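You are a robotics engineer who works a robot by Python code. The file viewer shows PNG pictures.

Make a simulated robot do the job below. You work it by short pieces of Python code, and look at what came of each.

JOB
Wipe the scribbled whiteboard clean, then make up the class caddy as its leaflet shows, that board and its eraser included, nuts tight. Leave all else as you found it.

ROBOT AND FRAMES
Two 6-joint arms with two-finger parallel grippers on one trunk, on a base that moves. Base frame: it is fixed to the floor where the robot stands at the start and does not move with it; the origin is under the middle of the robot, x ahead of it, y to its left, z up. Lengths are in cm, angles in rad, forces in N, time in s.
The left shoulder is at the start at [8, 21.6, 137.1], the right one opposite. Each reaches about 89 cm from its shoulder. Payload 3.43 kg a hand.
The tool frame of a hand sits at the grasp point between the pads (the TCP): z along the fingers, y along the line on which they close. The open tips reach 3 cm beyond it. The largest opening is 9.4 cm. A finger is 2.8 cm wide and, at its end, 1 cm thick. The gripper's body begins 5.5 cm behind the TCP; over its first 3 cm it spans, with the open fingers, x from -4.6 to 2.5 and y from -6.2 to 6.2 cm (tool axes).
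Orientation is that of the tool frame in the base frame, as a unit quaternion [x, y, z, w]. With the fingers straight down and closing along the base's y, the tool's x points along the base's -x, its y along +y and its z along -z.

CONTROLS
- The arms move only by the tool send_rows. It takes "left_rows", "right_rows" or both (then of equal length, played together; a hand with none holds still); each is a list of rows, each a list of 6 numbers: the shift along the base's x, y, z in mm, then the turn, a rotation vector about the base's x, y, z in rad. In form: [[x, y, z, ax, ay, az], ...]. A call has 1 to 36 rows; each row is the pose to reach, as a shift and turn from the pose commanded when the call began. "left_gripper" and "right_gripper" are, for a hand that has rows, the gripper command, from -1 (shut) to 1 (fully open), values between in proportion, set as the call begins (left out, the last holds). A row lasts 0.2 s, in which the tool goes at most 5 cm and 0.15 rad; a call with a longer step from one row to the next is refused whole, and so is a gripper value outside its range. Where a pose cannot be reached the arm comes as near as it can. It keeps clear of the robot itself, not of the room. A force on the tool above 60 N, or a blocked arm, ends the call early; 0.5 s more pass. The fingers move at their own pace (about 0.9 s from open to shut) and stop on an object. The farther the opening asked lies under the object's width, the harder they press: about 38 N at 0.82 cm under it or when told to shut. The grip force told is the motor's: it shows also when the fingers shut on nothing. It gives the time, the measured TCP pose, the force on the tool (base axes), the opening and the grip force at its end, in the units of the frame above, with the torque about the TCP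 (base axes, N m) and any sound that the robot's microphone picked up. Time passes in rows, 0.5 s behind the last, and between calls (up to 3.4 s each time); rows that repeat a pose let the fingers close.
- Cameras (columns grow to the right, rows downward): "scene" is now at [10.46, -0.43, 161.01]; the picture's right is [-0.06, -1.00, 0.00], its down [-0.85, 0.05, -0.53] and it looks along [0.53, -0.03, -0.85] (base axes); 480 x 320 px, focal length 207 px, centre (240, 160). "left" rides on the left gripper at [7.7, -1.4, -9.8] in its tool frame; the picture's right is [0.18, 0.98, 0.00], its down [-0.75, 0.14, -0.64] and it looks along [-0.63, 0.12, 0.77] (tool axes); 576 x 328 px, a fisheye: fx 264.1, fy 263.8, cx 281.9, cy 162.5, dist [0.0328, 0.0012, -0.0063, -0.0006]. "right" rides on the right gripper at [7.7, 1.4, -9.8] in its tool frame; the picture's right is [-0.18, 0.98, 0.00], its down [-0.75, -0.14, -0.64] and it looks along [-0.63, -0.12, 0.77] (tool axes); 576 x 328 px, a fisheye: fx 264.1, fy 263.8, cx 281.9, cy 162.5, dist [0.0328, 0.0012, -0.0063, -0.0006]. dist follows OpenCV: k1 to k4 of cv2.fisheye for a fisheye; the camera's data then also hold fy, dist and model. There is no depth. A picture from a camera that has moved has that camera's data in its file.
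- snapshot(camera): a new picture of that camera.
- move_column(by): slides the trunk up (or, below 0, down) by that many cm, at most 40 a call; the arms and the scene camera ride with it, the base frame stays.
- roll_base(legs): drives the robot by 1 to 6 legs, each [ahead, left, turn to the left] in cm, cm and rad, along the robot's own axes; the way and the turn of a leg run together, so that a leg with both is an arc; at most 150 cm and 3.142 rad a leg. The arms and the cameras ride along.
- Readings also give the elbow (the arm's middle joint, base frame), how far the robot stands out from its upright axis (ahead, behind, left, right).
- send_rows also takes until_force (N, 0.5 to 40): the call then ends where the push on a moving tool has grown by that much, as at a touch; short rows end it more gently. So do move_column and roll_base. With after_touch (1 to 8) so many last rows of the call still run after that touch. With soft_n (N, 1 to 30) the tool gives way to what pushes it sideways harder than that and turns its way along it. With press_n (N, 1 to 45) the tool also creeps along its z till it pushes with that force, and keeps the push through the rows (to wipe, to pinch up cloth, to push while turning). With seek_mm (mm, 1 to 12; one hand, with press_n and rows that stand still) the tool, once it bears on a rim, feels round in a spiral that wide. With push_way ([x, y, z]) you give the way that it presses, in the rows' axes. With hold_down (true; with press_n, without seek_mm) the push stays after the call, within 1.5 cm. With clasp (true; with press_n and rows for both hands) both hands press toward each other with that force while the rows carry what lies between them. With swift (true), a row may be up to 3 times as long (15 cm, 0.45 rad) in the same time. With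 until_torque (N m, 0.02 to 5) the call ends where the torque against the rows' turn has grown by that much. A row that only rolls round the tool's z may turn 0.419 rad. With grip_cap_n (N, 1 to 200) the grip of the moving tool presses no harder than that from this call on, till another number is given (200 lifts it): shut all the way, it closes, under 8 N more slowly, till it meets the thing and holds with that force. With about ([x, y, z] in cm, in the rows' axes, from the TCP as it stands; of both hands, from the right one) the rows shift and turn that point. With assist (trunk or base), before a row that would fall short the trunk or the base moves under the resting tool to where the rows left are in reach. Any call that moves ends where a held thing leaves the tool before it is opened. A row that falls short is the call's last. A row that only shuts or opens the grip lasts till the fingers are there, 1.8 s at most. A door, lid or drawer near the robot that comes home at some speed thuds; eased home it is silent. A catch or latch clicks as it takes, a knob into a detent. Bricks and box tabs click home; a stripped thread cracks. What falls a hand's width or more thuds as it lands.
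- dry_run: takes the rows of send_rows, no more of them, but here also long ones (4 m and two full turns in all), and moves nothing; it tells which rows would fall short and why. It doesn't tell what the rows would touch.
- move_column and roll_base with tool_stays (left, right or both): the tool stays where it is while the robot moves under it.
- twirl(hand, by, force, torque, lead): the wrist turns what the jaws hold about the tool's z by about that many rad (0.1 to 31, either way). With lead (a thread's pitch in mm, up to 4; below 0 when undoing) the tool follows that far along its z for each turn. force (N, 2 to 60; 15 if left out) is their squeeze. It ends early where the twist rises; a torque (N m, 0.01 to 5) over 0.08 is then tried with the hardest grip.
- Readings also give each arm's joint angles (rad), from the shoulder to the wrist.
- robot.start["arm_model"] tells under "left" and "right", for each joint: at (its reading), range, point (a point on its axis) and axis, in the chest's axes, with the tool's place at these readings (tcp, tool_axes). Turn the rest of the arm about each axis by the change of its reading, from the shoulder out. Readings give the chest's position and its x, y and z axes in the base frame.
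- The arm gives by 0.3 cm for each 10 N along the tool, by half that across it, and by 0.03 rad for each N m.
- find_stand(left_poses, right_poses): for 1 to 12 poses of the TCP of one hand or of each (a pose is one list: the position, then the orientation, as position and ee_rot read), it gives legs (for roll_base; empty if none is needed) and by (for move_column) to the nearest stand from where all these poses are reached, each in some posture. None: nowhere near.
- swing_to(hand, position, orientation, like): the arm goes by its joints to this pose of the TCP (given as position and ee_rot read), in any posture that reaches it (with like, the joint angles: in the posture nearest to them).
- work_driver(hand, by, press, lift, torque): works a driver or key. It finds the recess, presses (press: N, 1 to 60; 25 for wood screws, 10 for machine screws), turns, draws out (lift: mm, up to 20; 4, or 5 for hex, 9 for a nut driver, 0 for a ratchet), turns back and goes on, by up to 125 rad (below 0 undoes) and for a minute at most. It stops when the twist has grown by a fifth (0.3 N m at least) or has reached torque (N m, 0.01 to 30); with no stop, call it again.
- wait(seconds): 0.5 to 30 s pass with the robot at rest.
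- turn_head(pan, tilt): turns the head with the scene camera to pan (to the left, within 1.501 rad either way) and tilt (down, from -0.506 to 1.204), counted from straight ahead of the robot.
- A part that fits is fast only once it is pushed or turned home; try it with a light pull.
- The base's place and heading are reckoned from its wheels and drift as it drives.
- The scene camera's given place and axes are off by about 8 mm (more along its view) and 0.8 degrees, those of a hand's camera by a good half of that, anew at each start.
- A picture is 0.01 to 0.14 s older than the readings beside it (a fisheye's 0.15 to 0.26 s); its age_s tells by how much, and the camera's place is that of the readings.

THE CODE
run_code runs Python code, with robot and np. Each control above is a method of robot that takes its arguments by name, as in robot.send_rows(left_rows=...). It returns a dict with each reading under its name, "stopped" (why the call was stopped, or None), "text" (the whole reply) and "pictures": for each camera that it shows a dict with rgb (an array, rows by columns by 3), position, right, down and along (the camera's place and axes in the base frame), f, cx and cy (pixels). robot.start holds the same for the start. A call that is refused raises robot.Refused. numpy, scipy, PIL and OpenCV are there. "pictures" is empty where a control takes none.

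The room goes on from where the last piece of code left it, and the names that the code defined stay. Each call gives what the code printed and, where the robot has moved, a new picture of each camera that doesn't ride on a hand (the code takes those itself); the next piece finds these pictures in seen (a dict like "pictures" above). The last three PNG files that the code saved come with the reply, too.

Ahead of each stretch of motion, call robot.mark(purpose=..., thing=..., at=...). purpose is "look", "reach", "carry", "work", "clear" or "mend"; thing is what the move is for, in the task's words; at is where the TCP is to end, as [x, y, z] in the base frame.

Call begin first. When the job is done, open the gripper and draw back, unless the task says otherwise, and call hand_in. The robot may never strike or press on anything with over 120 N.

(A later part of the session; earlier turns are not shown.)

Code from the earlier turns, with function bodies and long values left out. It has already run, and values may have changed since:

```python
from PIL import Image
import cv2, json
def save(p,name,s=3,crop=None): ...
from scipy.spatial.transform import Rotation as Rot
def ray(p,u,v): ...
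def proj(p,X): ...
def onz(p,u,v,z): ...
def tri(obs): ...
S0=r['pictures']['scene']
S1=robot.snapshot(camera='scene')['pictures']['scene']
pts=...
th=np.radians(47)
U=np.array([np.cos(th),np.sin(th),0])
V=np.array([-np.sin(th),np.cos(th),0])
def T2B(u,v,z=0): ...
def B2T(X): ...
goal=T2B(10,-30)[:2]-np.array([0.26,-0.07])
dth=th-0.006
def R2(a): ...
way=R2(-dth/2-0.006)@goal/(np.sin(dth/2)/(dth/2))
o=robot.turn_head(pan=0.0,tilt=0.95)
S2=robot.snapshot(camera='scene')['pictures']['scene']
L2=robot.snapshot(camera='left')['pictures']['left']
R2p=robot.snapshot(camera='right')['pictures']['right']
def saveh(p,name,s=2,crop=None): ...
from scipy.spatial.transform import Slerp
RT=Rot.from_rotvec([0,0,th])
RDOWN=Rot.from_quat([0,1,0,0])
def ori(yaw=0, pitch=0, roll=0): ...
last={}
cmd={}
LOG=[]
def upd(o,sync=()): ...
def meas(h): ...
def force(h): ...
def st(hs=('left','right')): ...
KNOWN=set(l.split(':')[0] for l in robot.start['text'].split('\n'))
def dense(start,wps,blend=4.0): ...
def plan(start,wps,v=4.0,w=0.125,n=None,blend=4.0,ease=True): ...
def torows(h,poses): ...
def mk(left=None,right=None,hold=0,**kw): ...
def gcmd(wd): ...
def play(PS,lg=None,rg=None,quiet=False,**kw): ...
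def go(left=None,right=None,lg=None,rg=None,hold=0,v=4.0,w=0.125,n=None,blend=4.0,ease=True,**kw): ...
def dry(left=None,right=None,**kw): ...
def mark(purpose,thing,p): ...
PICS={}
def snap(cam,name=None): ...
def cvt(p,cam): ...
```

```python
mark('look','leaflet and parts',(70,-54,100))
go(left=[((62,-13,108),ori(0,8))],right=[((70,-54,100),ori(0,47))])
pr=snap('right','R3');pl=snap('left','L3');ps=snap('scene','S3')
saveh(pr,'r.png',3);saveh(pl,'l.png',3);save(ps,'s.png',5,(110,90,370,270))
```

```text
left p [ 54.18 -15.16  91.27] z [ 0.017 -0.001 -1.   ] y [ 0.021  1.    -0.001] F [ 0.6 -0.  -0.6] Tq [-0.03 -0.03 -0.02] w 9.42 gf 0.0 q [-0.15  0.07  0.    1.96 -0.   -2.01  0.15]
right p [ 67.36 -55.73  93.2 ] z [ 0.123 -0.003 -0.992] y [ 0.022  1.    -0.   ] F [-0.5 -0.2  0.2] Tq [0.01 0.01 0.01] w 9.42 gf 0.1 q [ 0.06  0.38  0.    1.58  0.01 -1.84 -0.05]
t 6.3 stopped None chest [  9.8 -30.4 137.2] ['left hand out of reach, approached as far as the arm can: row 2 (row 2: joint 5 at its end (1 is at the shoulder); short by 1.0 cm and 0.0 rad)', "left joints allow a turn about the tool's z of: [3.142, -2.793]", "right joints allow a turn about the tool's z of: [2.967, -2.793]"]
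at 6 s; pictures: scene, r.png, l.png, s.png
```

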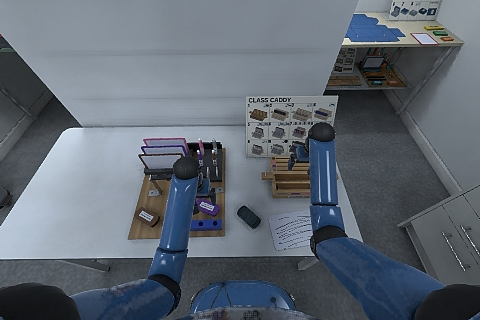

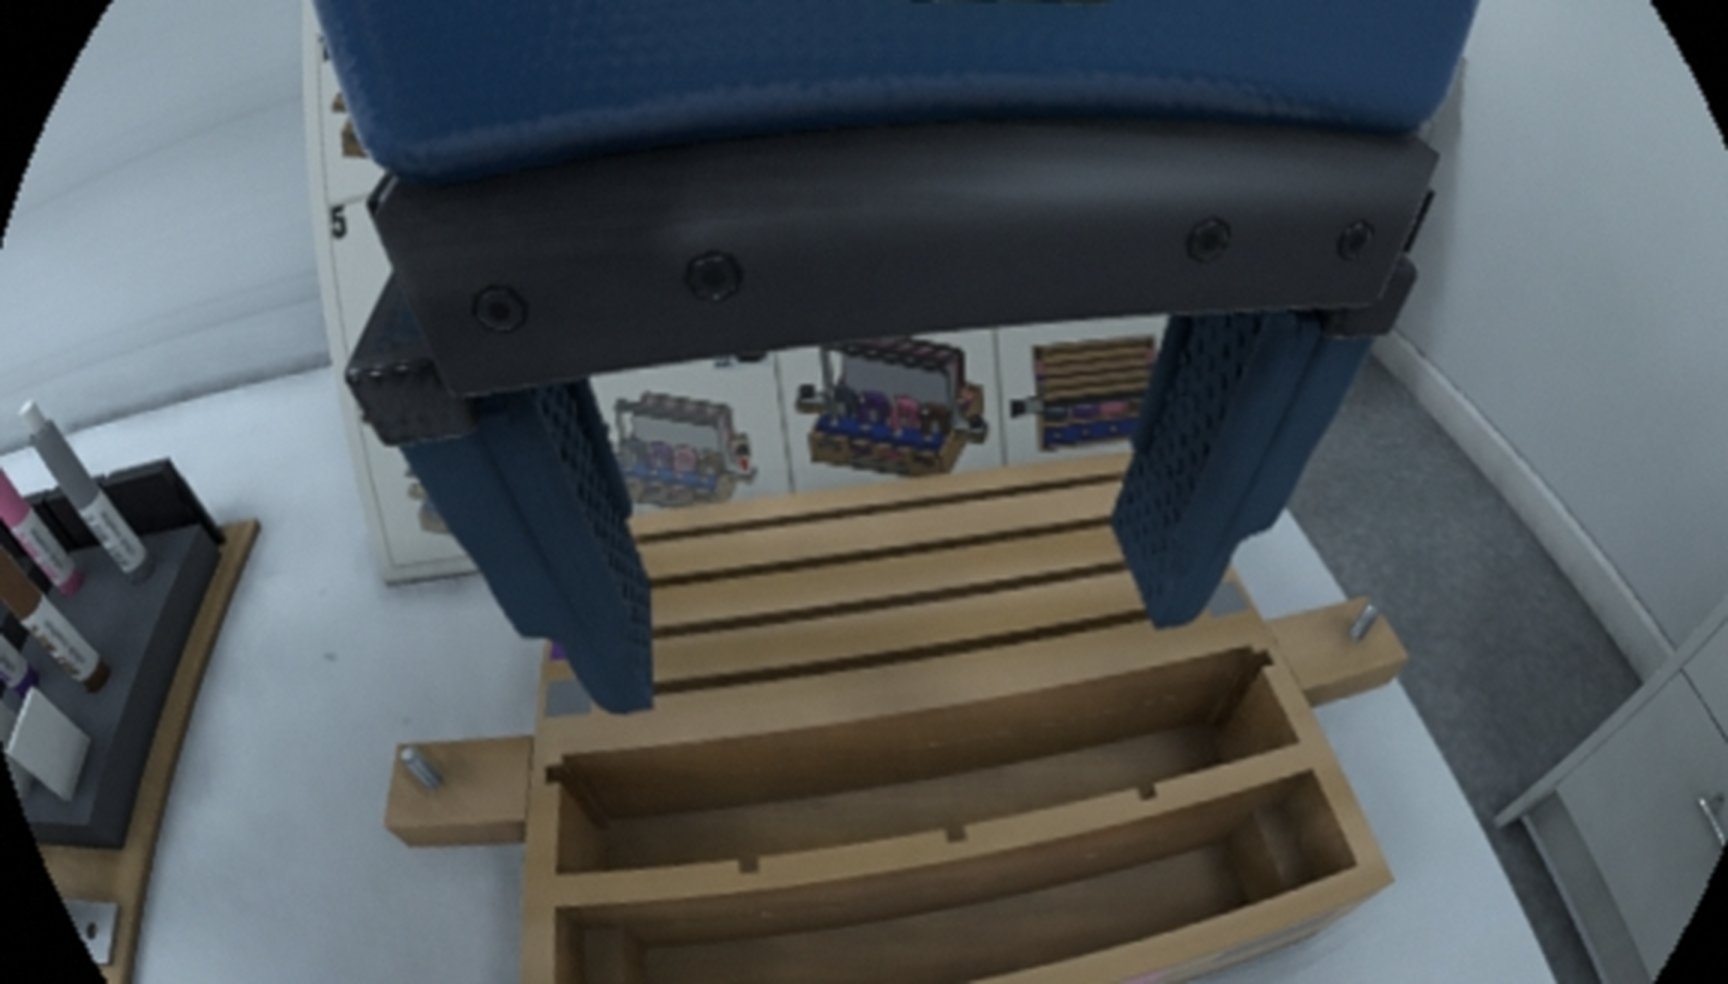

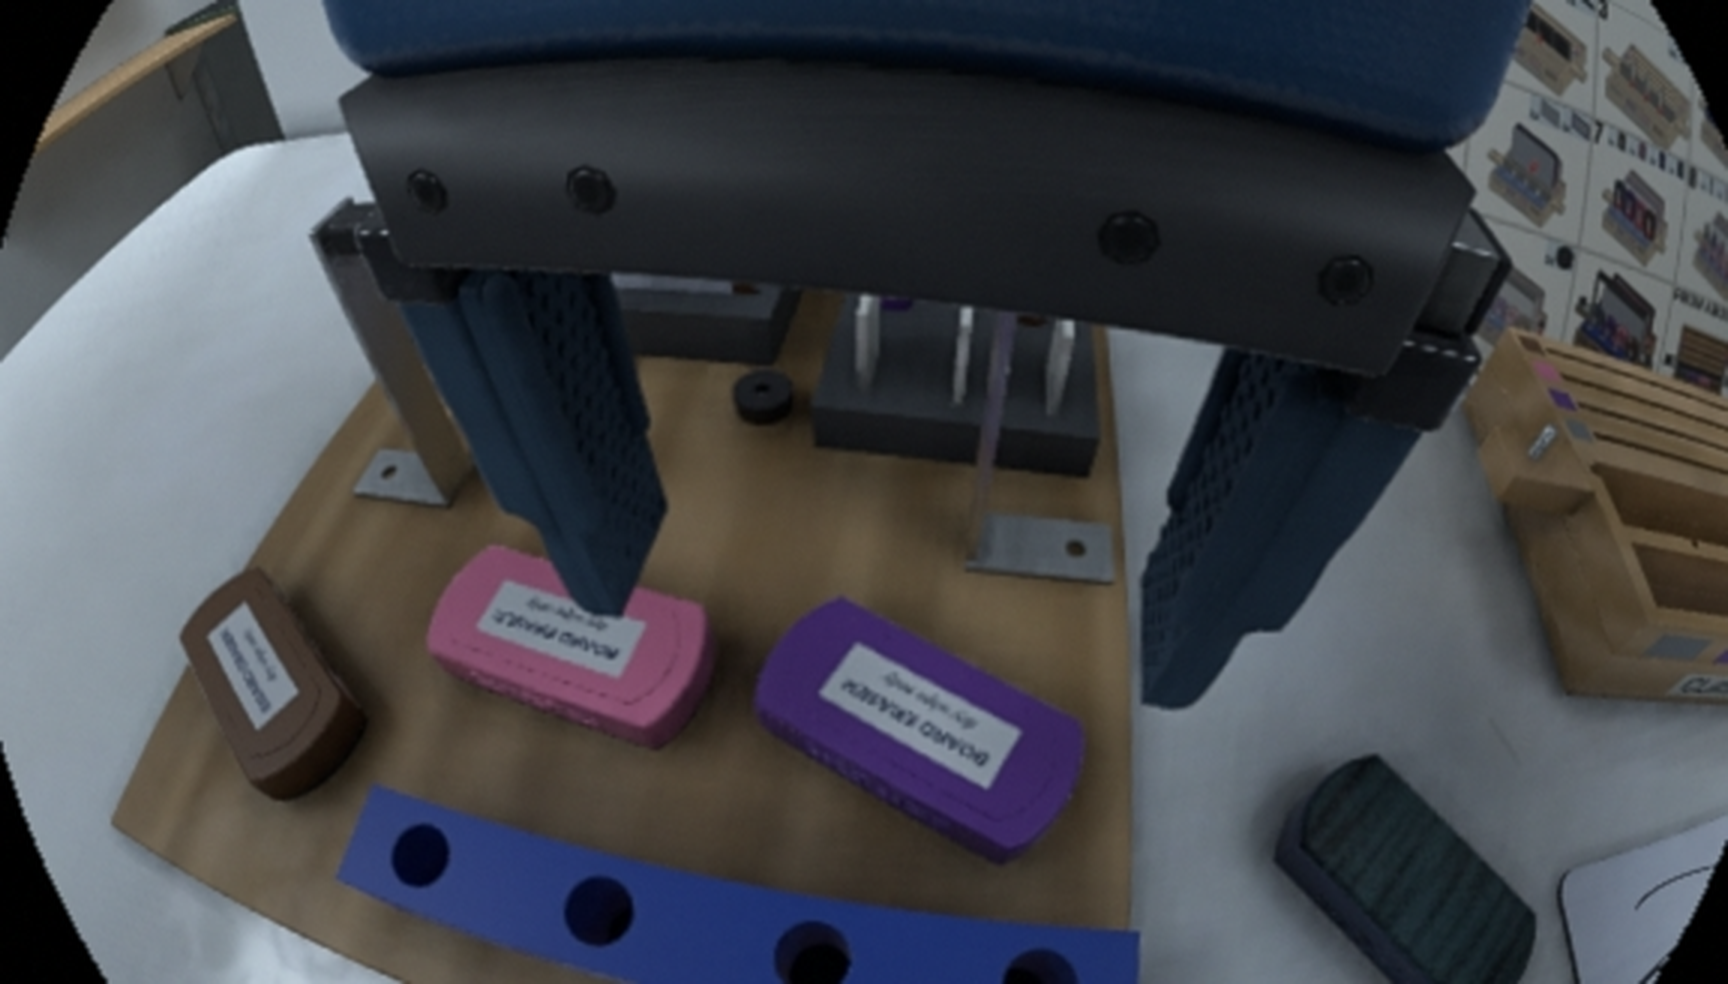

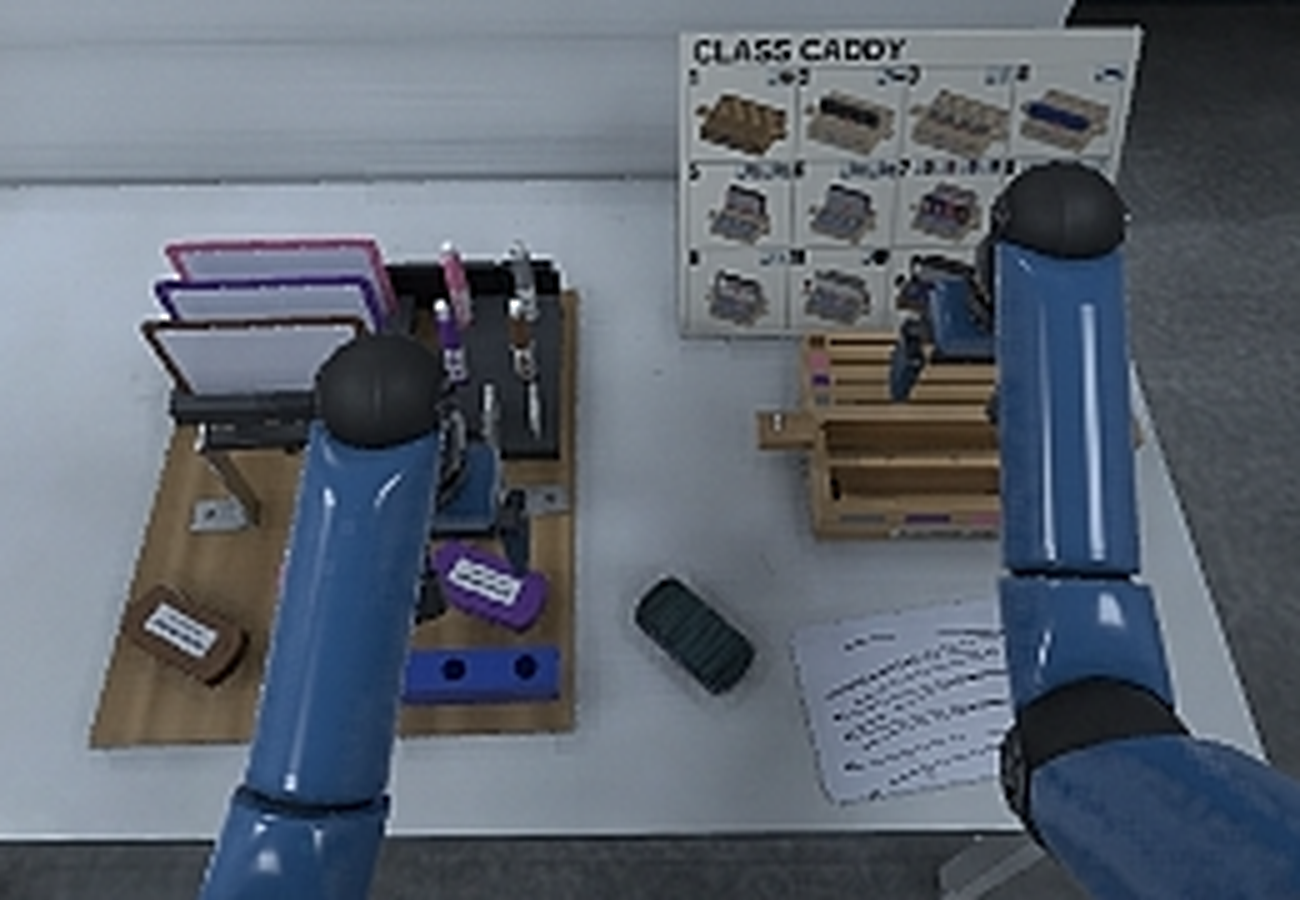

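```python
AM=robot.start['arm_model']
def chest():
    return B2T(last['chest position']), np.array([B2T(a) for a in last['chest axes']]).T
def fk(h,q,ch=None,full=False):
    m=AM[h];R=np.eye(3);t=np.zeros(3);pts=[];axs=[]
    for i in range(7):
        a=np.array(m['axis'][i]);p=np.array(m['point'][i])
        pts.append(R@p+t);axs.append(R@a)
        if i==2: continue
        Ri=cv2.Rodrigues(a/np.linalg.norm(a)*(q[i]-m['at'][i]))[0]
        t=t+R@(p-Ri@p);R=R@Ri
    c,C=ch or chest()
    P=c+C@(R@np.array(m['tcp'])+t);M=C@R@np.array(m['tool_axes']).T
    if full: return P,M,np.array([c+C@p for p in pts]),np.array([C@a for a in axs])
    return P,M
def ik(h,p,R,q0=None,ch=None,it=40):
    q=np.array(last[h+'_joint angles'] if q0 is None else q0,float);Mt=R.as_matrix();idx=[0,1,3,4,5,6];ch=ch or chest()
    for _ in range(it):
        P,M,pts,ax=fk(h,q,ch,True)
        e=np.r_[np.array(p)-P,20*Rot.from_matrix(Mt@M.T).as_rotvec()]
        if np.linalg.norm(e)<0.01: break
        J=np.array([np.r_[np.cross(ax[i],P-pts[i]),20*ax[i]] for i in idx]).T
        dq=J.T@np.linalg.solve(J@J.T+0.5*np.eye(6),e);dq*=min(1,0.4/np.abs(dq).max());q[idx]+=dq
    rg=np.array(AM[h]['range']);mg=np.minimum(q-rg[:,0],rg[:,1]-q);mg[2]=9
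    return q,np.linalg.norm(e),mg.min(),int(mg.argmin())
def chk(h,wps,ch=None,start=None,q0=None,verbose=True):
    q=q0;worst=(9,0,0);we=0
    for k,(p,R) in enumerate(plan(start or cmd[h],wps)):
        q,e,m,j=ik(h,p,R,q,ch);we=max(we,e)
        if m<worst[0]: worst=(round(m,2),j,k)
    P,M,pts,ax=fk(h,q,ch,True)
    if verbose: print(h,'err',round(we,2),'margin/joint/row',worst,'q',q.round(2),'elbow',pts[3].round(0),'wrist',pts[5].round(0))
    return we<0.2 and worst[0]>0.02,q
for h in ('left','right'): print(fk(h,last[h+'_joint angles'])[0],meas(h)[0])
c,C=chest()
for cz in (150,137,128,120):
  print('chest',cz)
  for pit in (0,20):
    for z in (78,90,100,110):
        ok=[]
        for u in range(30,100,2):
            q,e,m,j=ik('left',(u,-9,z),ori(0,pit),None,(np.r_[c[:2],cz],C))
            if e<0.2 and m>0.03: ok.append(u)
        print('  pitch',pit,'z',z,(ok[0],ok[-1]) if ok else None)
```

```text
[ 54.297 -15.184  91.491] [ 54.185 -15.158  91.27 ]
[ 67.34  -55.858  93.299] [ 67.364 -55.729  93.2  ]
chest 150
  pitch 0 z 78 (30, 62)
  pitch 0 z 90 (30, 74)
  pitch 0 z 100 (30, 80)
  pitch 0 z 110 (72, 84)
  pitch 20 z 78 (30, 68)
  pitch 20 z 90 (30, 80)
  pitch 20 z 100 (30, 86)
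  pitch 20 z 110 (44, 90)
chest 137
  pitch 0 z 78 (30, 74)
  pitch 0 z 90 (30, 80)
  pitch 0 z 100 (76, 84)
  pitch 0 z 110 (82, 86)
  pitch 20 z 78 (30, 80)
  pitch 20 z 90 (30, 86)
  pitch 20 z 100 (48, 90)
  pitch 20 z 110 (76, 92)
chest 128
  pitch 0 z 78 (30, 80)
  pitch 0 z 90 (74, 84)
  pitch 0 z 100 (82, 86)
  pitch 0 z 110 (86, 86)
  pitch 20 z 78 (30, 86)
  pitch 20 z 90 (46, 90)
  pitch 20 z 100 (76, 92)
  pitch 20 z 110 (84, 92)
chest 120
  pitch 0 z 78 (70, 82)
  pitch 0 z 90 (82, 86)
  pitch 0 z 100 (86, 86)
  pitch 0 z 110 (86, 86)
  pitch 20 z 78 (42, 88)
  pitch 20 z 90 (72, 92)
  pitch 20 z 100 (82, 92)
  pitch 20 z 110 (86, 92)
at 6 s; pictures: none, as the robot has not moved
```

```python
def hp(x,y,s=3,crop=(0,0,576,328)):
    # pixel of a saveh picture (turned 180 deg) -> raw pixel
    return crop[2]-(x+0.5)/s-0.5, crop[3]-(y+0.5)/s-0.5
def sp(x,y,s=3,crop=(0,0)): return crop[0]+(x+0.5)/s-0.5, crop[1]+(y+0.5)/s-0.5
P=PICS
print(tri([(P['L3'],*hp(312,235)),(P['S3'],*sp(200,447,5,(110,90)))]))
print('holeL',tri([(P['L3'],*hp(388,471)),(P['S3'],*sp(210,514,5,(110,90)))]))
print('holeR',tri([(P['L3'],*hp(1076,548)),(P['S3'],*sp(549,498,5,(110,90))),(P['R2'],*sp(1098,67,2))]))
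chk('left',[((56,-14,97),ori(0,15)),((64,-13,103),ori(0,24))])
chk('right',[((70,-54,100),ori(0,47))])
```

```text
(array([62.47 ,  4.042, 91.285]), [0.13, 0.13])
holeL (array([62.938,  7.475, 79.18 ]), [0.04, 0.04])
holeR (array([ 65.998, -21.505,  76.101]), [0.39, 0.55, 0.19])
left err 0.0 margin/joint/row (np.float64(0.01), 5, 0) q [-0.09  0.23  0.    2.09 -0.05 -1.9   0.08] elbow [ 30. -10. 103.] wrist [ 56. -13. 122.]
right err 0.0 margin/joint/row (np.float64(0.19), 5, 0) q [ 0.03  0.13  0.    1.96  0.04 -1.26 -0.05] elbow [ 26. -53. 102.] wrist [ 55. -54. 114.]
at 6 s; pictures: none, as the robot has not moved
```

```python
mark('look','leaflet and parts',(70,-54,100))
go(left=[((56,-14,97),ori(0,17)),((64,-13,103),ori(0,25))],right=[((70,-54,100),ori(0,47))])
pr=snap('right','R3');pl=snap('left','L4');ps=snap('scene','S4')
saveh(pr,'r.png',3);saveh(pl,'l.png',3);save(ps,'s.png',5,(110,90,370,270))
```

```text
left p [ 64.1  -12.96 103.11] z [ 0.424 -0.003 -0.906] y [-0.001  1.    -0.004] F [-0.6 -0.3  0. ] Tq [ 0.01 -0.    0.01] w 9.42 gf 0.1 q [-0.09  0.23  0.    2.1  -0.04 -1.89  0.08]
right p [ 69.98 -53.96 100.1 ] z [ 0.731 -0.001 -0.682] y [-0.002  1.    -0.003] F [0.2 0.3 0.5] Tq [ 0.01 -0.    0.04] w 9.42 gf 0.2 q [ 0.03  0.13  0.    1.96  0.04 -1.26 -0.05]
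t 8.2 stopped None chest [  9.8 -30.4 137.2] ["left joints allow a turn about the tool's z of: [2.967, -2.793]", "right joints allow a turn about the tool's z of: [2.967, -2.967]"]
at 8 s; pictures: scene, r.png, l.png, s.png
```

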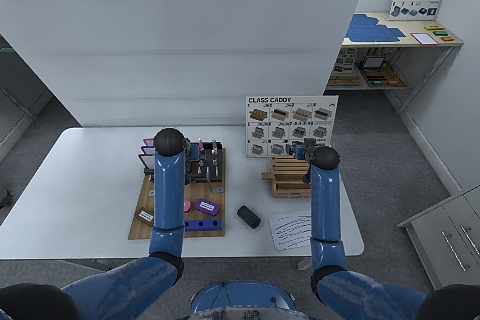

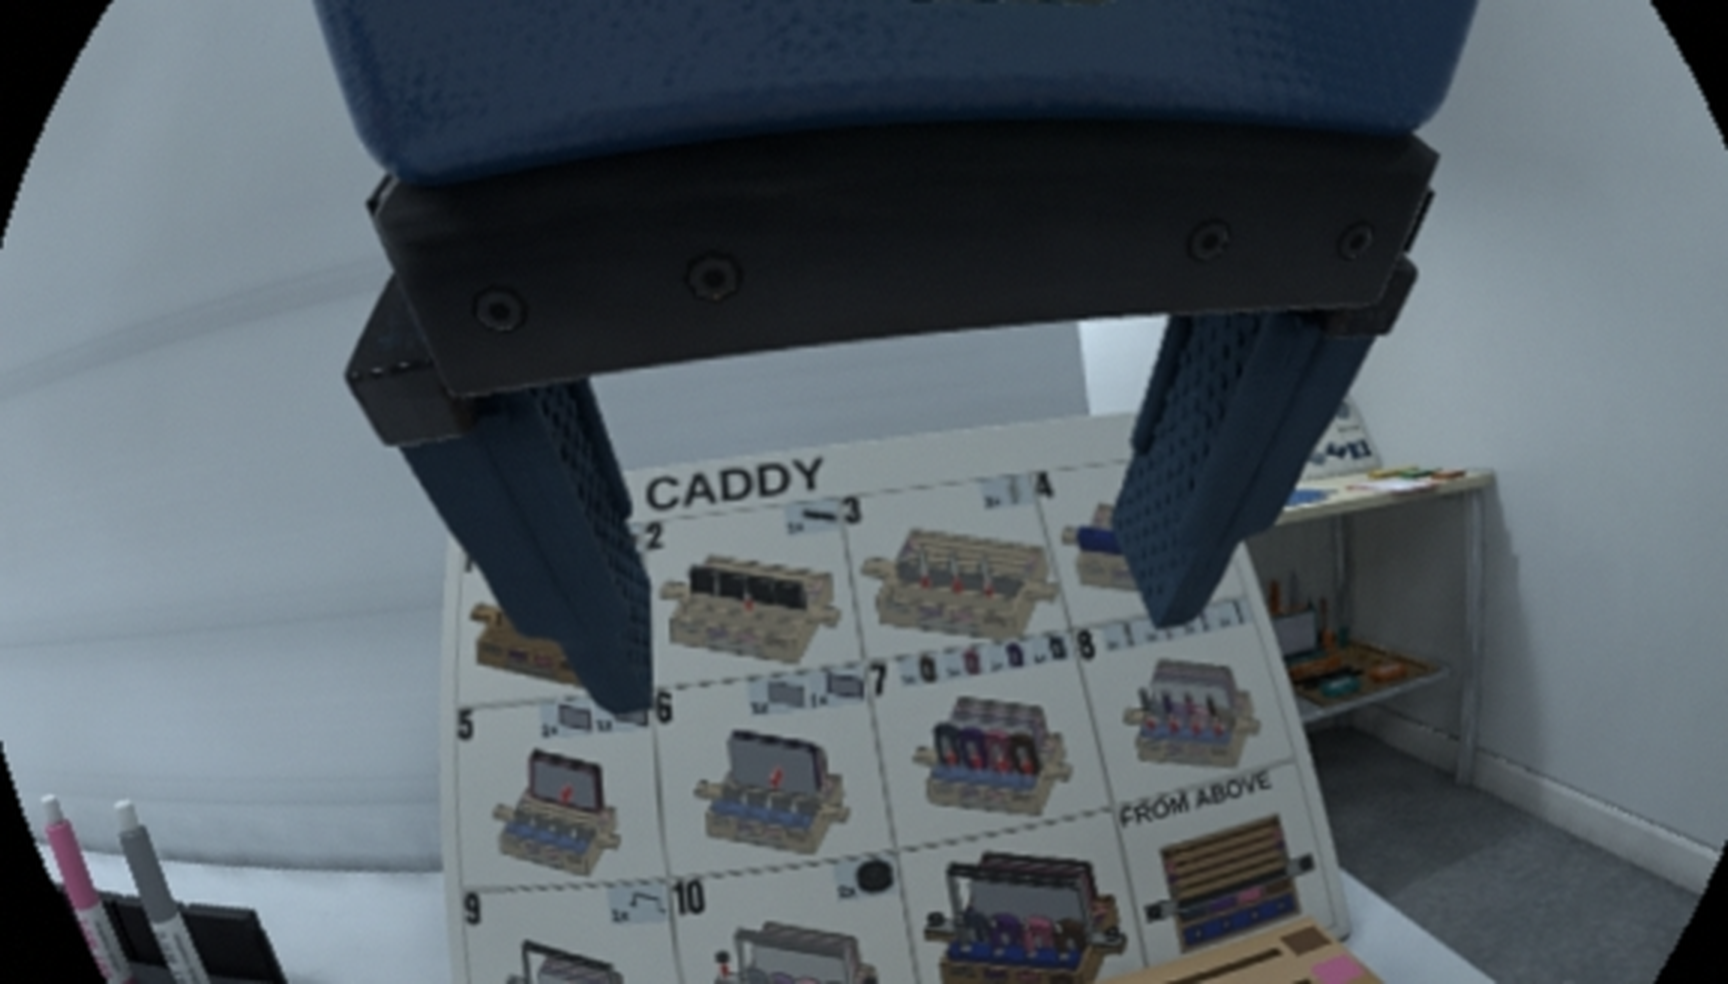

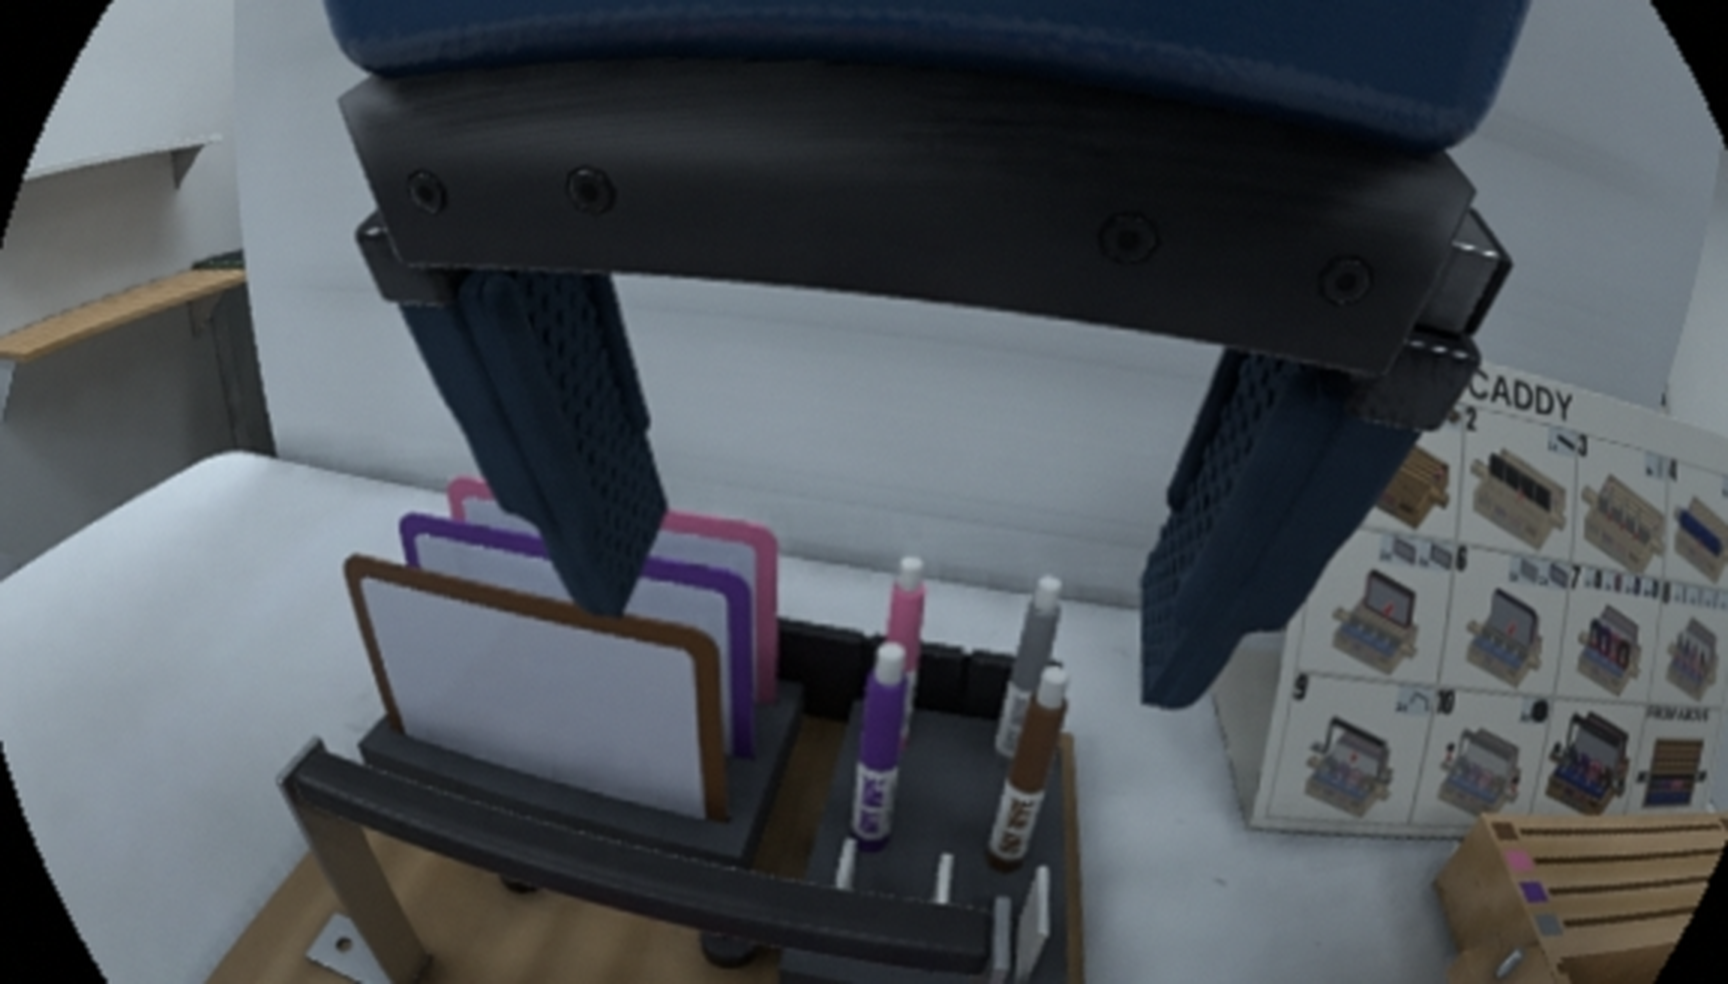

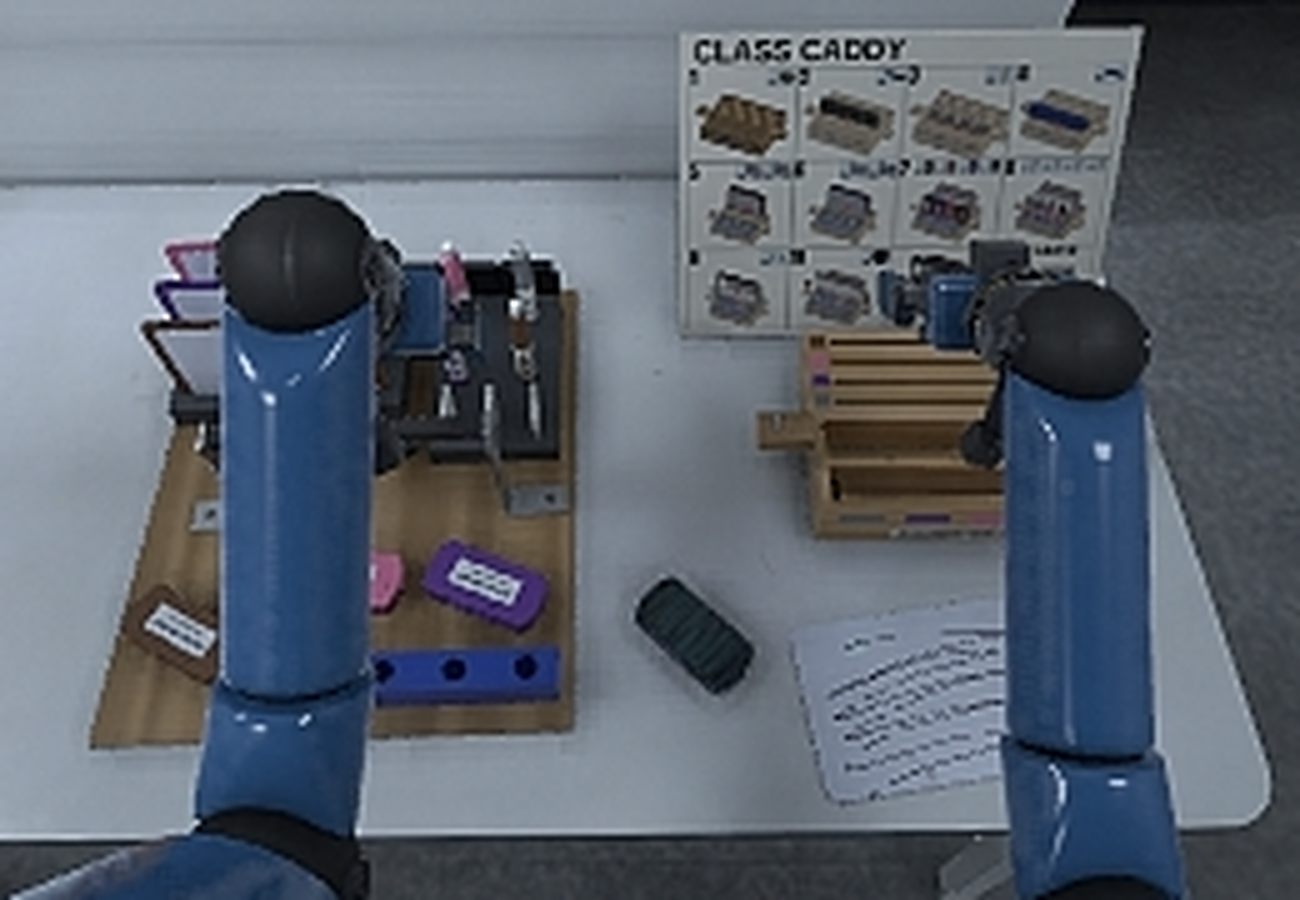

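```python
def avg(cam,n=6,name=None):
    ps=[snap(cam) for _ in range(n)];p=dict(ps[0]);p['rgb']=np.mean([q['rgb'] for q in ps],0).round().astype(np.uint8)
    if name: PICS[name]=p
    return p
def ortho(p,O,ex,ey,W,H,s,name=None,grid=0,gain=1.0,gamma=1.0):
    # O: top-left point; ex,ey unit vectors; W,H cm; s px/cm
    xs,ys=np.meshgrid((np.arange(int(W*s))+0.5)/s,(np.arange(int(H*s))+0.5)/s)
    X=np.array(O,float)+xs[...,None]*np.array(ex,float)+ys[...,None]*np.array(ey,float)
    uv=proj(p,X.reshape(-1,3)).reshape(*xs.shape,2).astype(np.float32)
    im=cv2.remap(p['rgb'],uv[...,0],uv[...,1],cv2.INTER_CUBIC)
    im=(np.clip((im/255.*gain),0,1)**gamma*255).astype(np.uint8)
    if name: Image.fromarray(im).save(name)
    return im
pr=avg('right',6,'R3')
n_=np.array([-np.sin(np.radians(15)),0,-np.cos(np.radians(15))])
ortho(pr,(92.5,-34,106),(0,-1,0),n_,44,32,36,'a.png',gain=1.5)
ortho(pr,(90.0,-53,96),(0,-1,0),n_,24,20,70,'b.png',gain=1.7)
```

```text
at 8 s; pictures: a.png, b.png
```

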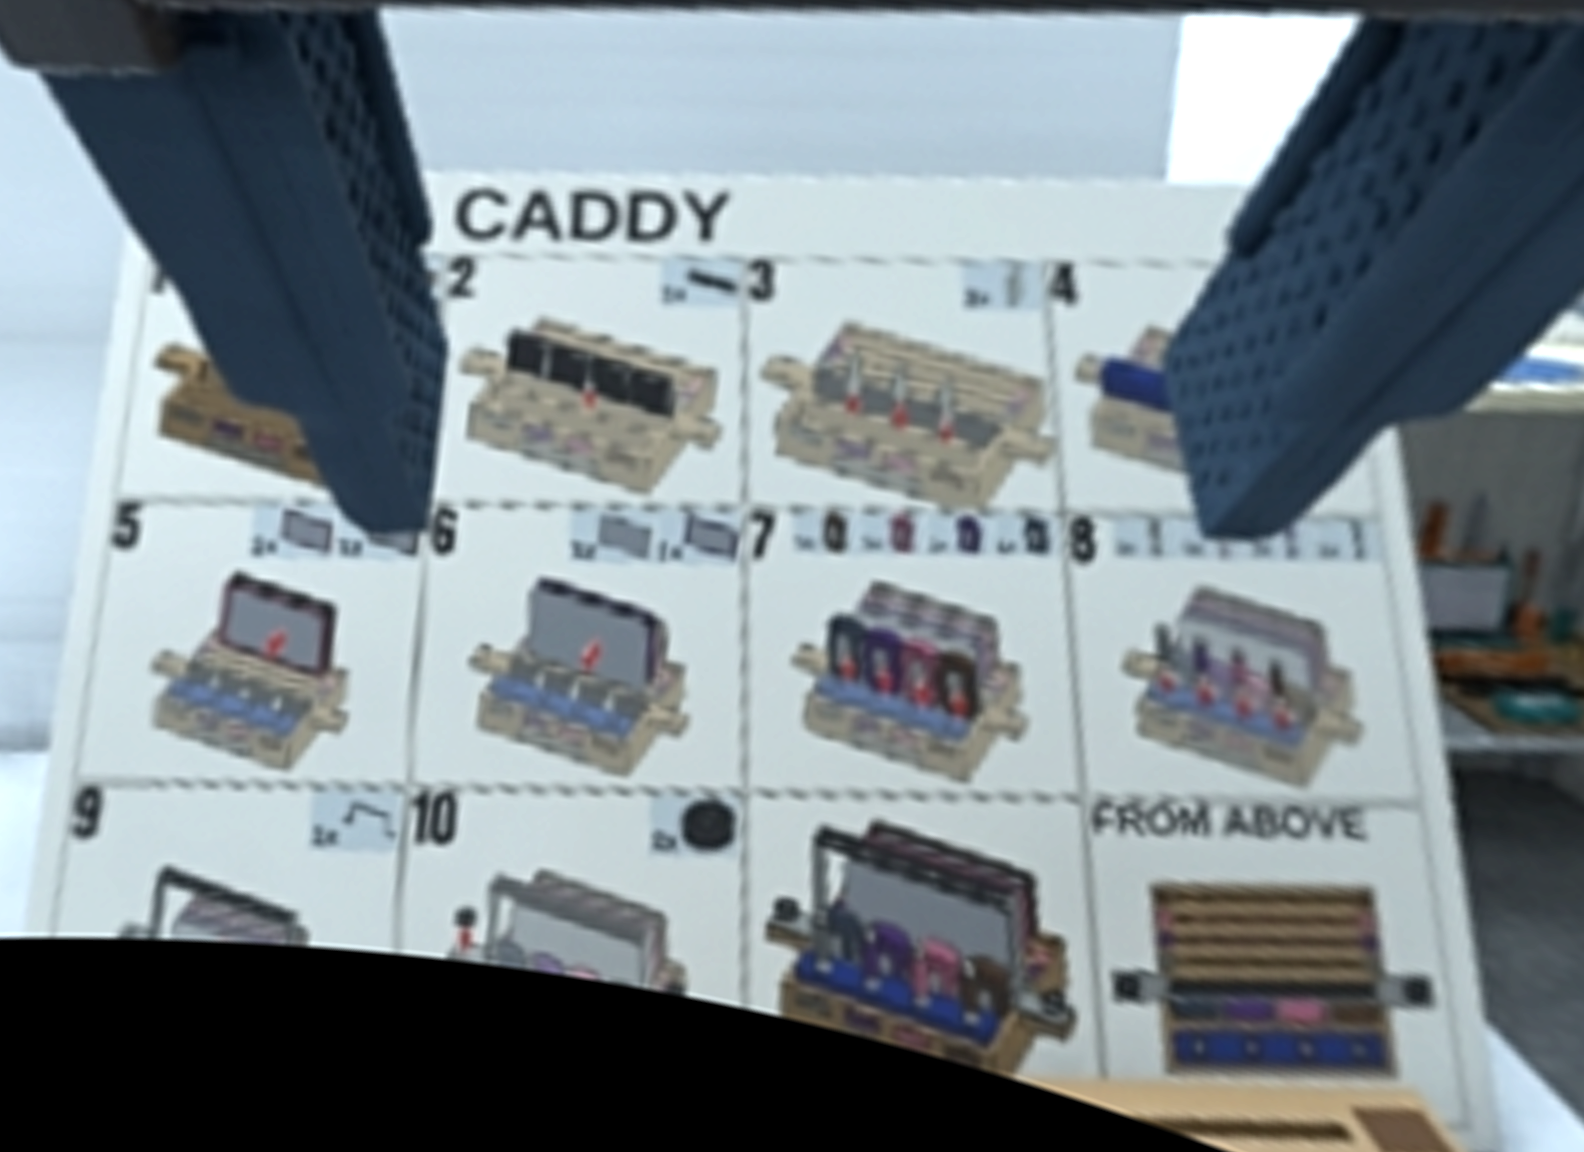

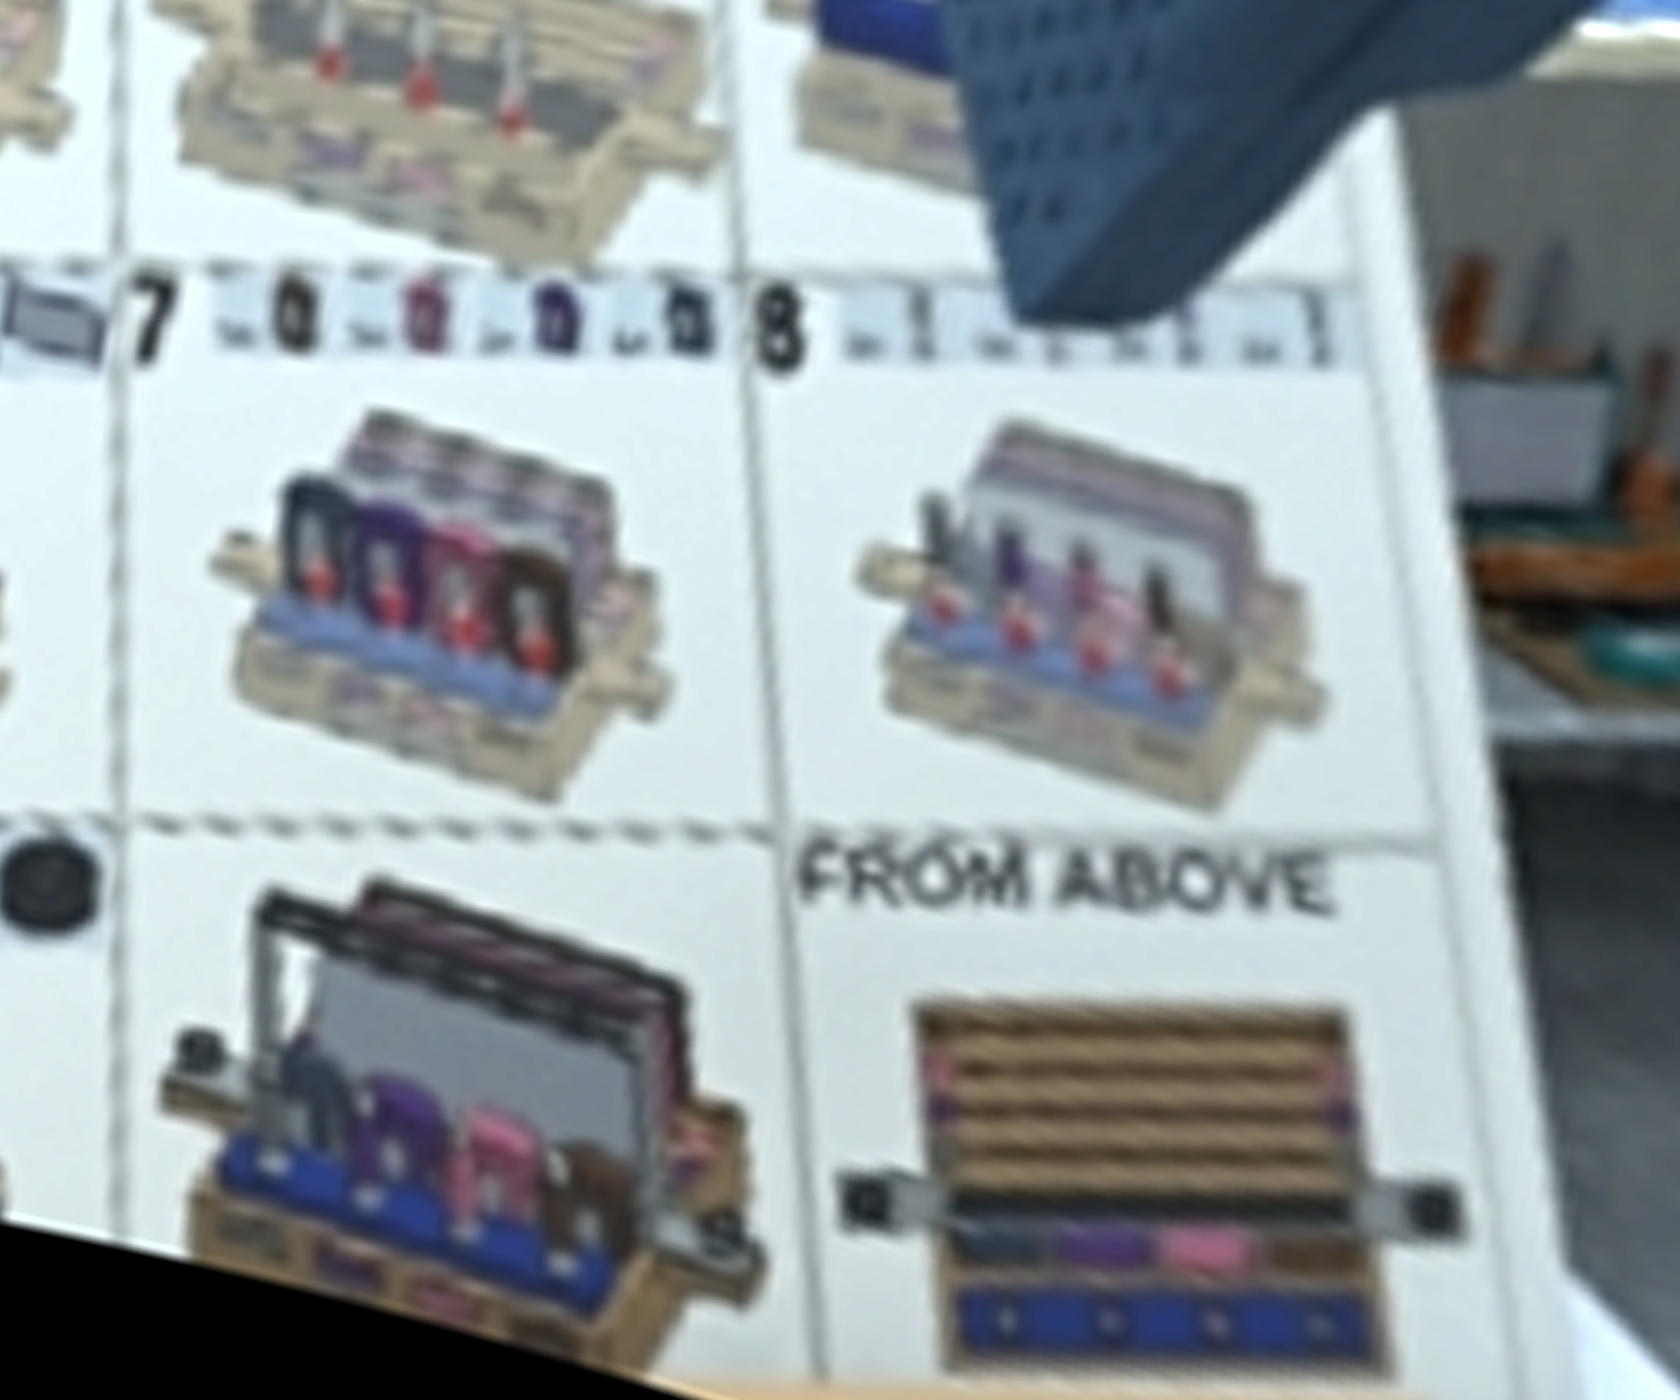

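```python
from PIL import ImageDraw
VW={}
def view(p,target,span,name=None,W=1200,H=800,up=None,gain=1.3,gamma=0.85,key=None):
    o=np.array(p['position'],float);a=np.array(target,float)-o;dist=np.linalg.norm(a);a/=dist
    if up is None:
        up=np.array([0,0,1.]) if abs(a[2])<0.75 else np.array([1.,0,0.3])
    r=np.cross(a,up);r/=np.linalg.norm(r);d=np.cross(a,r);f=W*dist/span
    xs,ys=np.meshgrid(np.arange(W),np.arange(H))
    D=a+((xs-W/2)/f)[...,None]*r+((ys-H/2)/f)[...,None]*d
    uv=proj(p,o+D.reshape(-1,3)*10).reshape(H,W,2).astype(np.float32)
    im=cv2.remap(p['rgb'],uv[...,0],uv[...,1],cv2.INTER_CUBIC)
    im=(np.clip(im/255.*gain,0,1)**gamma*255).astype(np.uint8)
    v=dict(position=o,right=r,down=d,along=a,f=f,cx=W/2,cy=H/2,rgb=im,src=p)
    if name: Image.fromarray(im).save(name+'.png')
    VW[key or name]=v
    return v
def raw(v,x,y):
    o,d=ray(v,x,y);return (v['src'],*proj(v['src'],o+10*d)[0])
def draw(v,name,lines=(),pts=(),col=(255,255,0)):
    im=Image.fromarray(v['rgb']);dr=ImageDraw.Draw(im)
    for L in lines:
        c=col
        if isinstance(L,tuple) and len(L)==2 and isinstance(L[1],str): L,c=L
        dr.line([tuple(x) for x in proj(v,np.array(L,float))],fill=c,width=1)
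    for X in pts:
        x,y=proj(v,X)[0];dr.line([(x-7,y),(x+7,y)],fill=(255,0,0));dr.line([(x,y-7),(x,y+7)],fill=(255,0,0))
    im.save(name+'.png')
pl=avg('left',6,'L4')
view(P['L4'],(82,-10,82),42,'a',W=1500,H=1000)
view(P['S2'],(78,-8,80),50,'b',W=1500,H=1000)
view(P['R2'],(80,-18,80),30,'c',W=1200,H=1000)
```

```text
at 8 s; pictures: a.png, b.png, c.png
```

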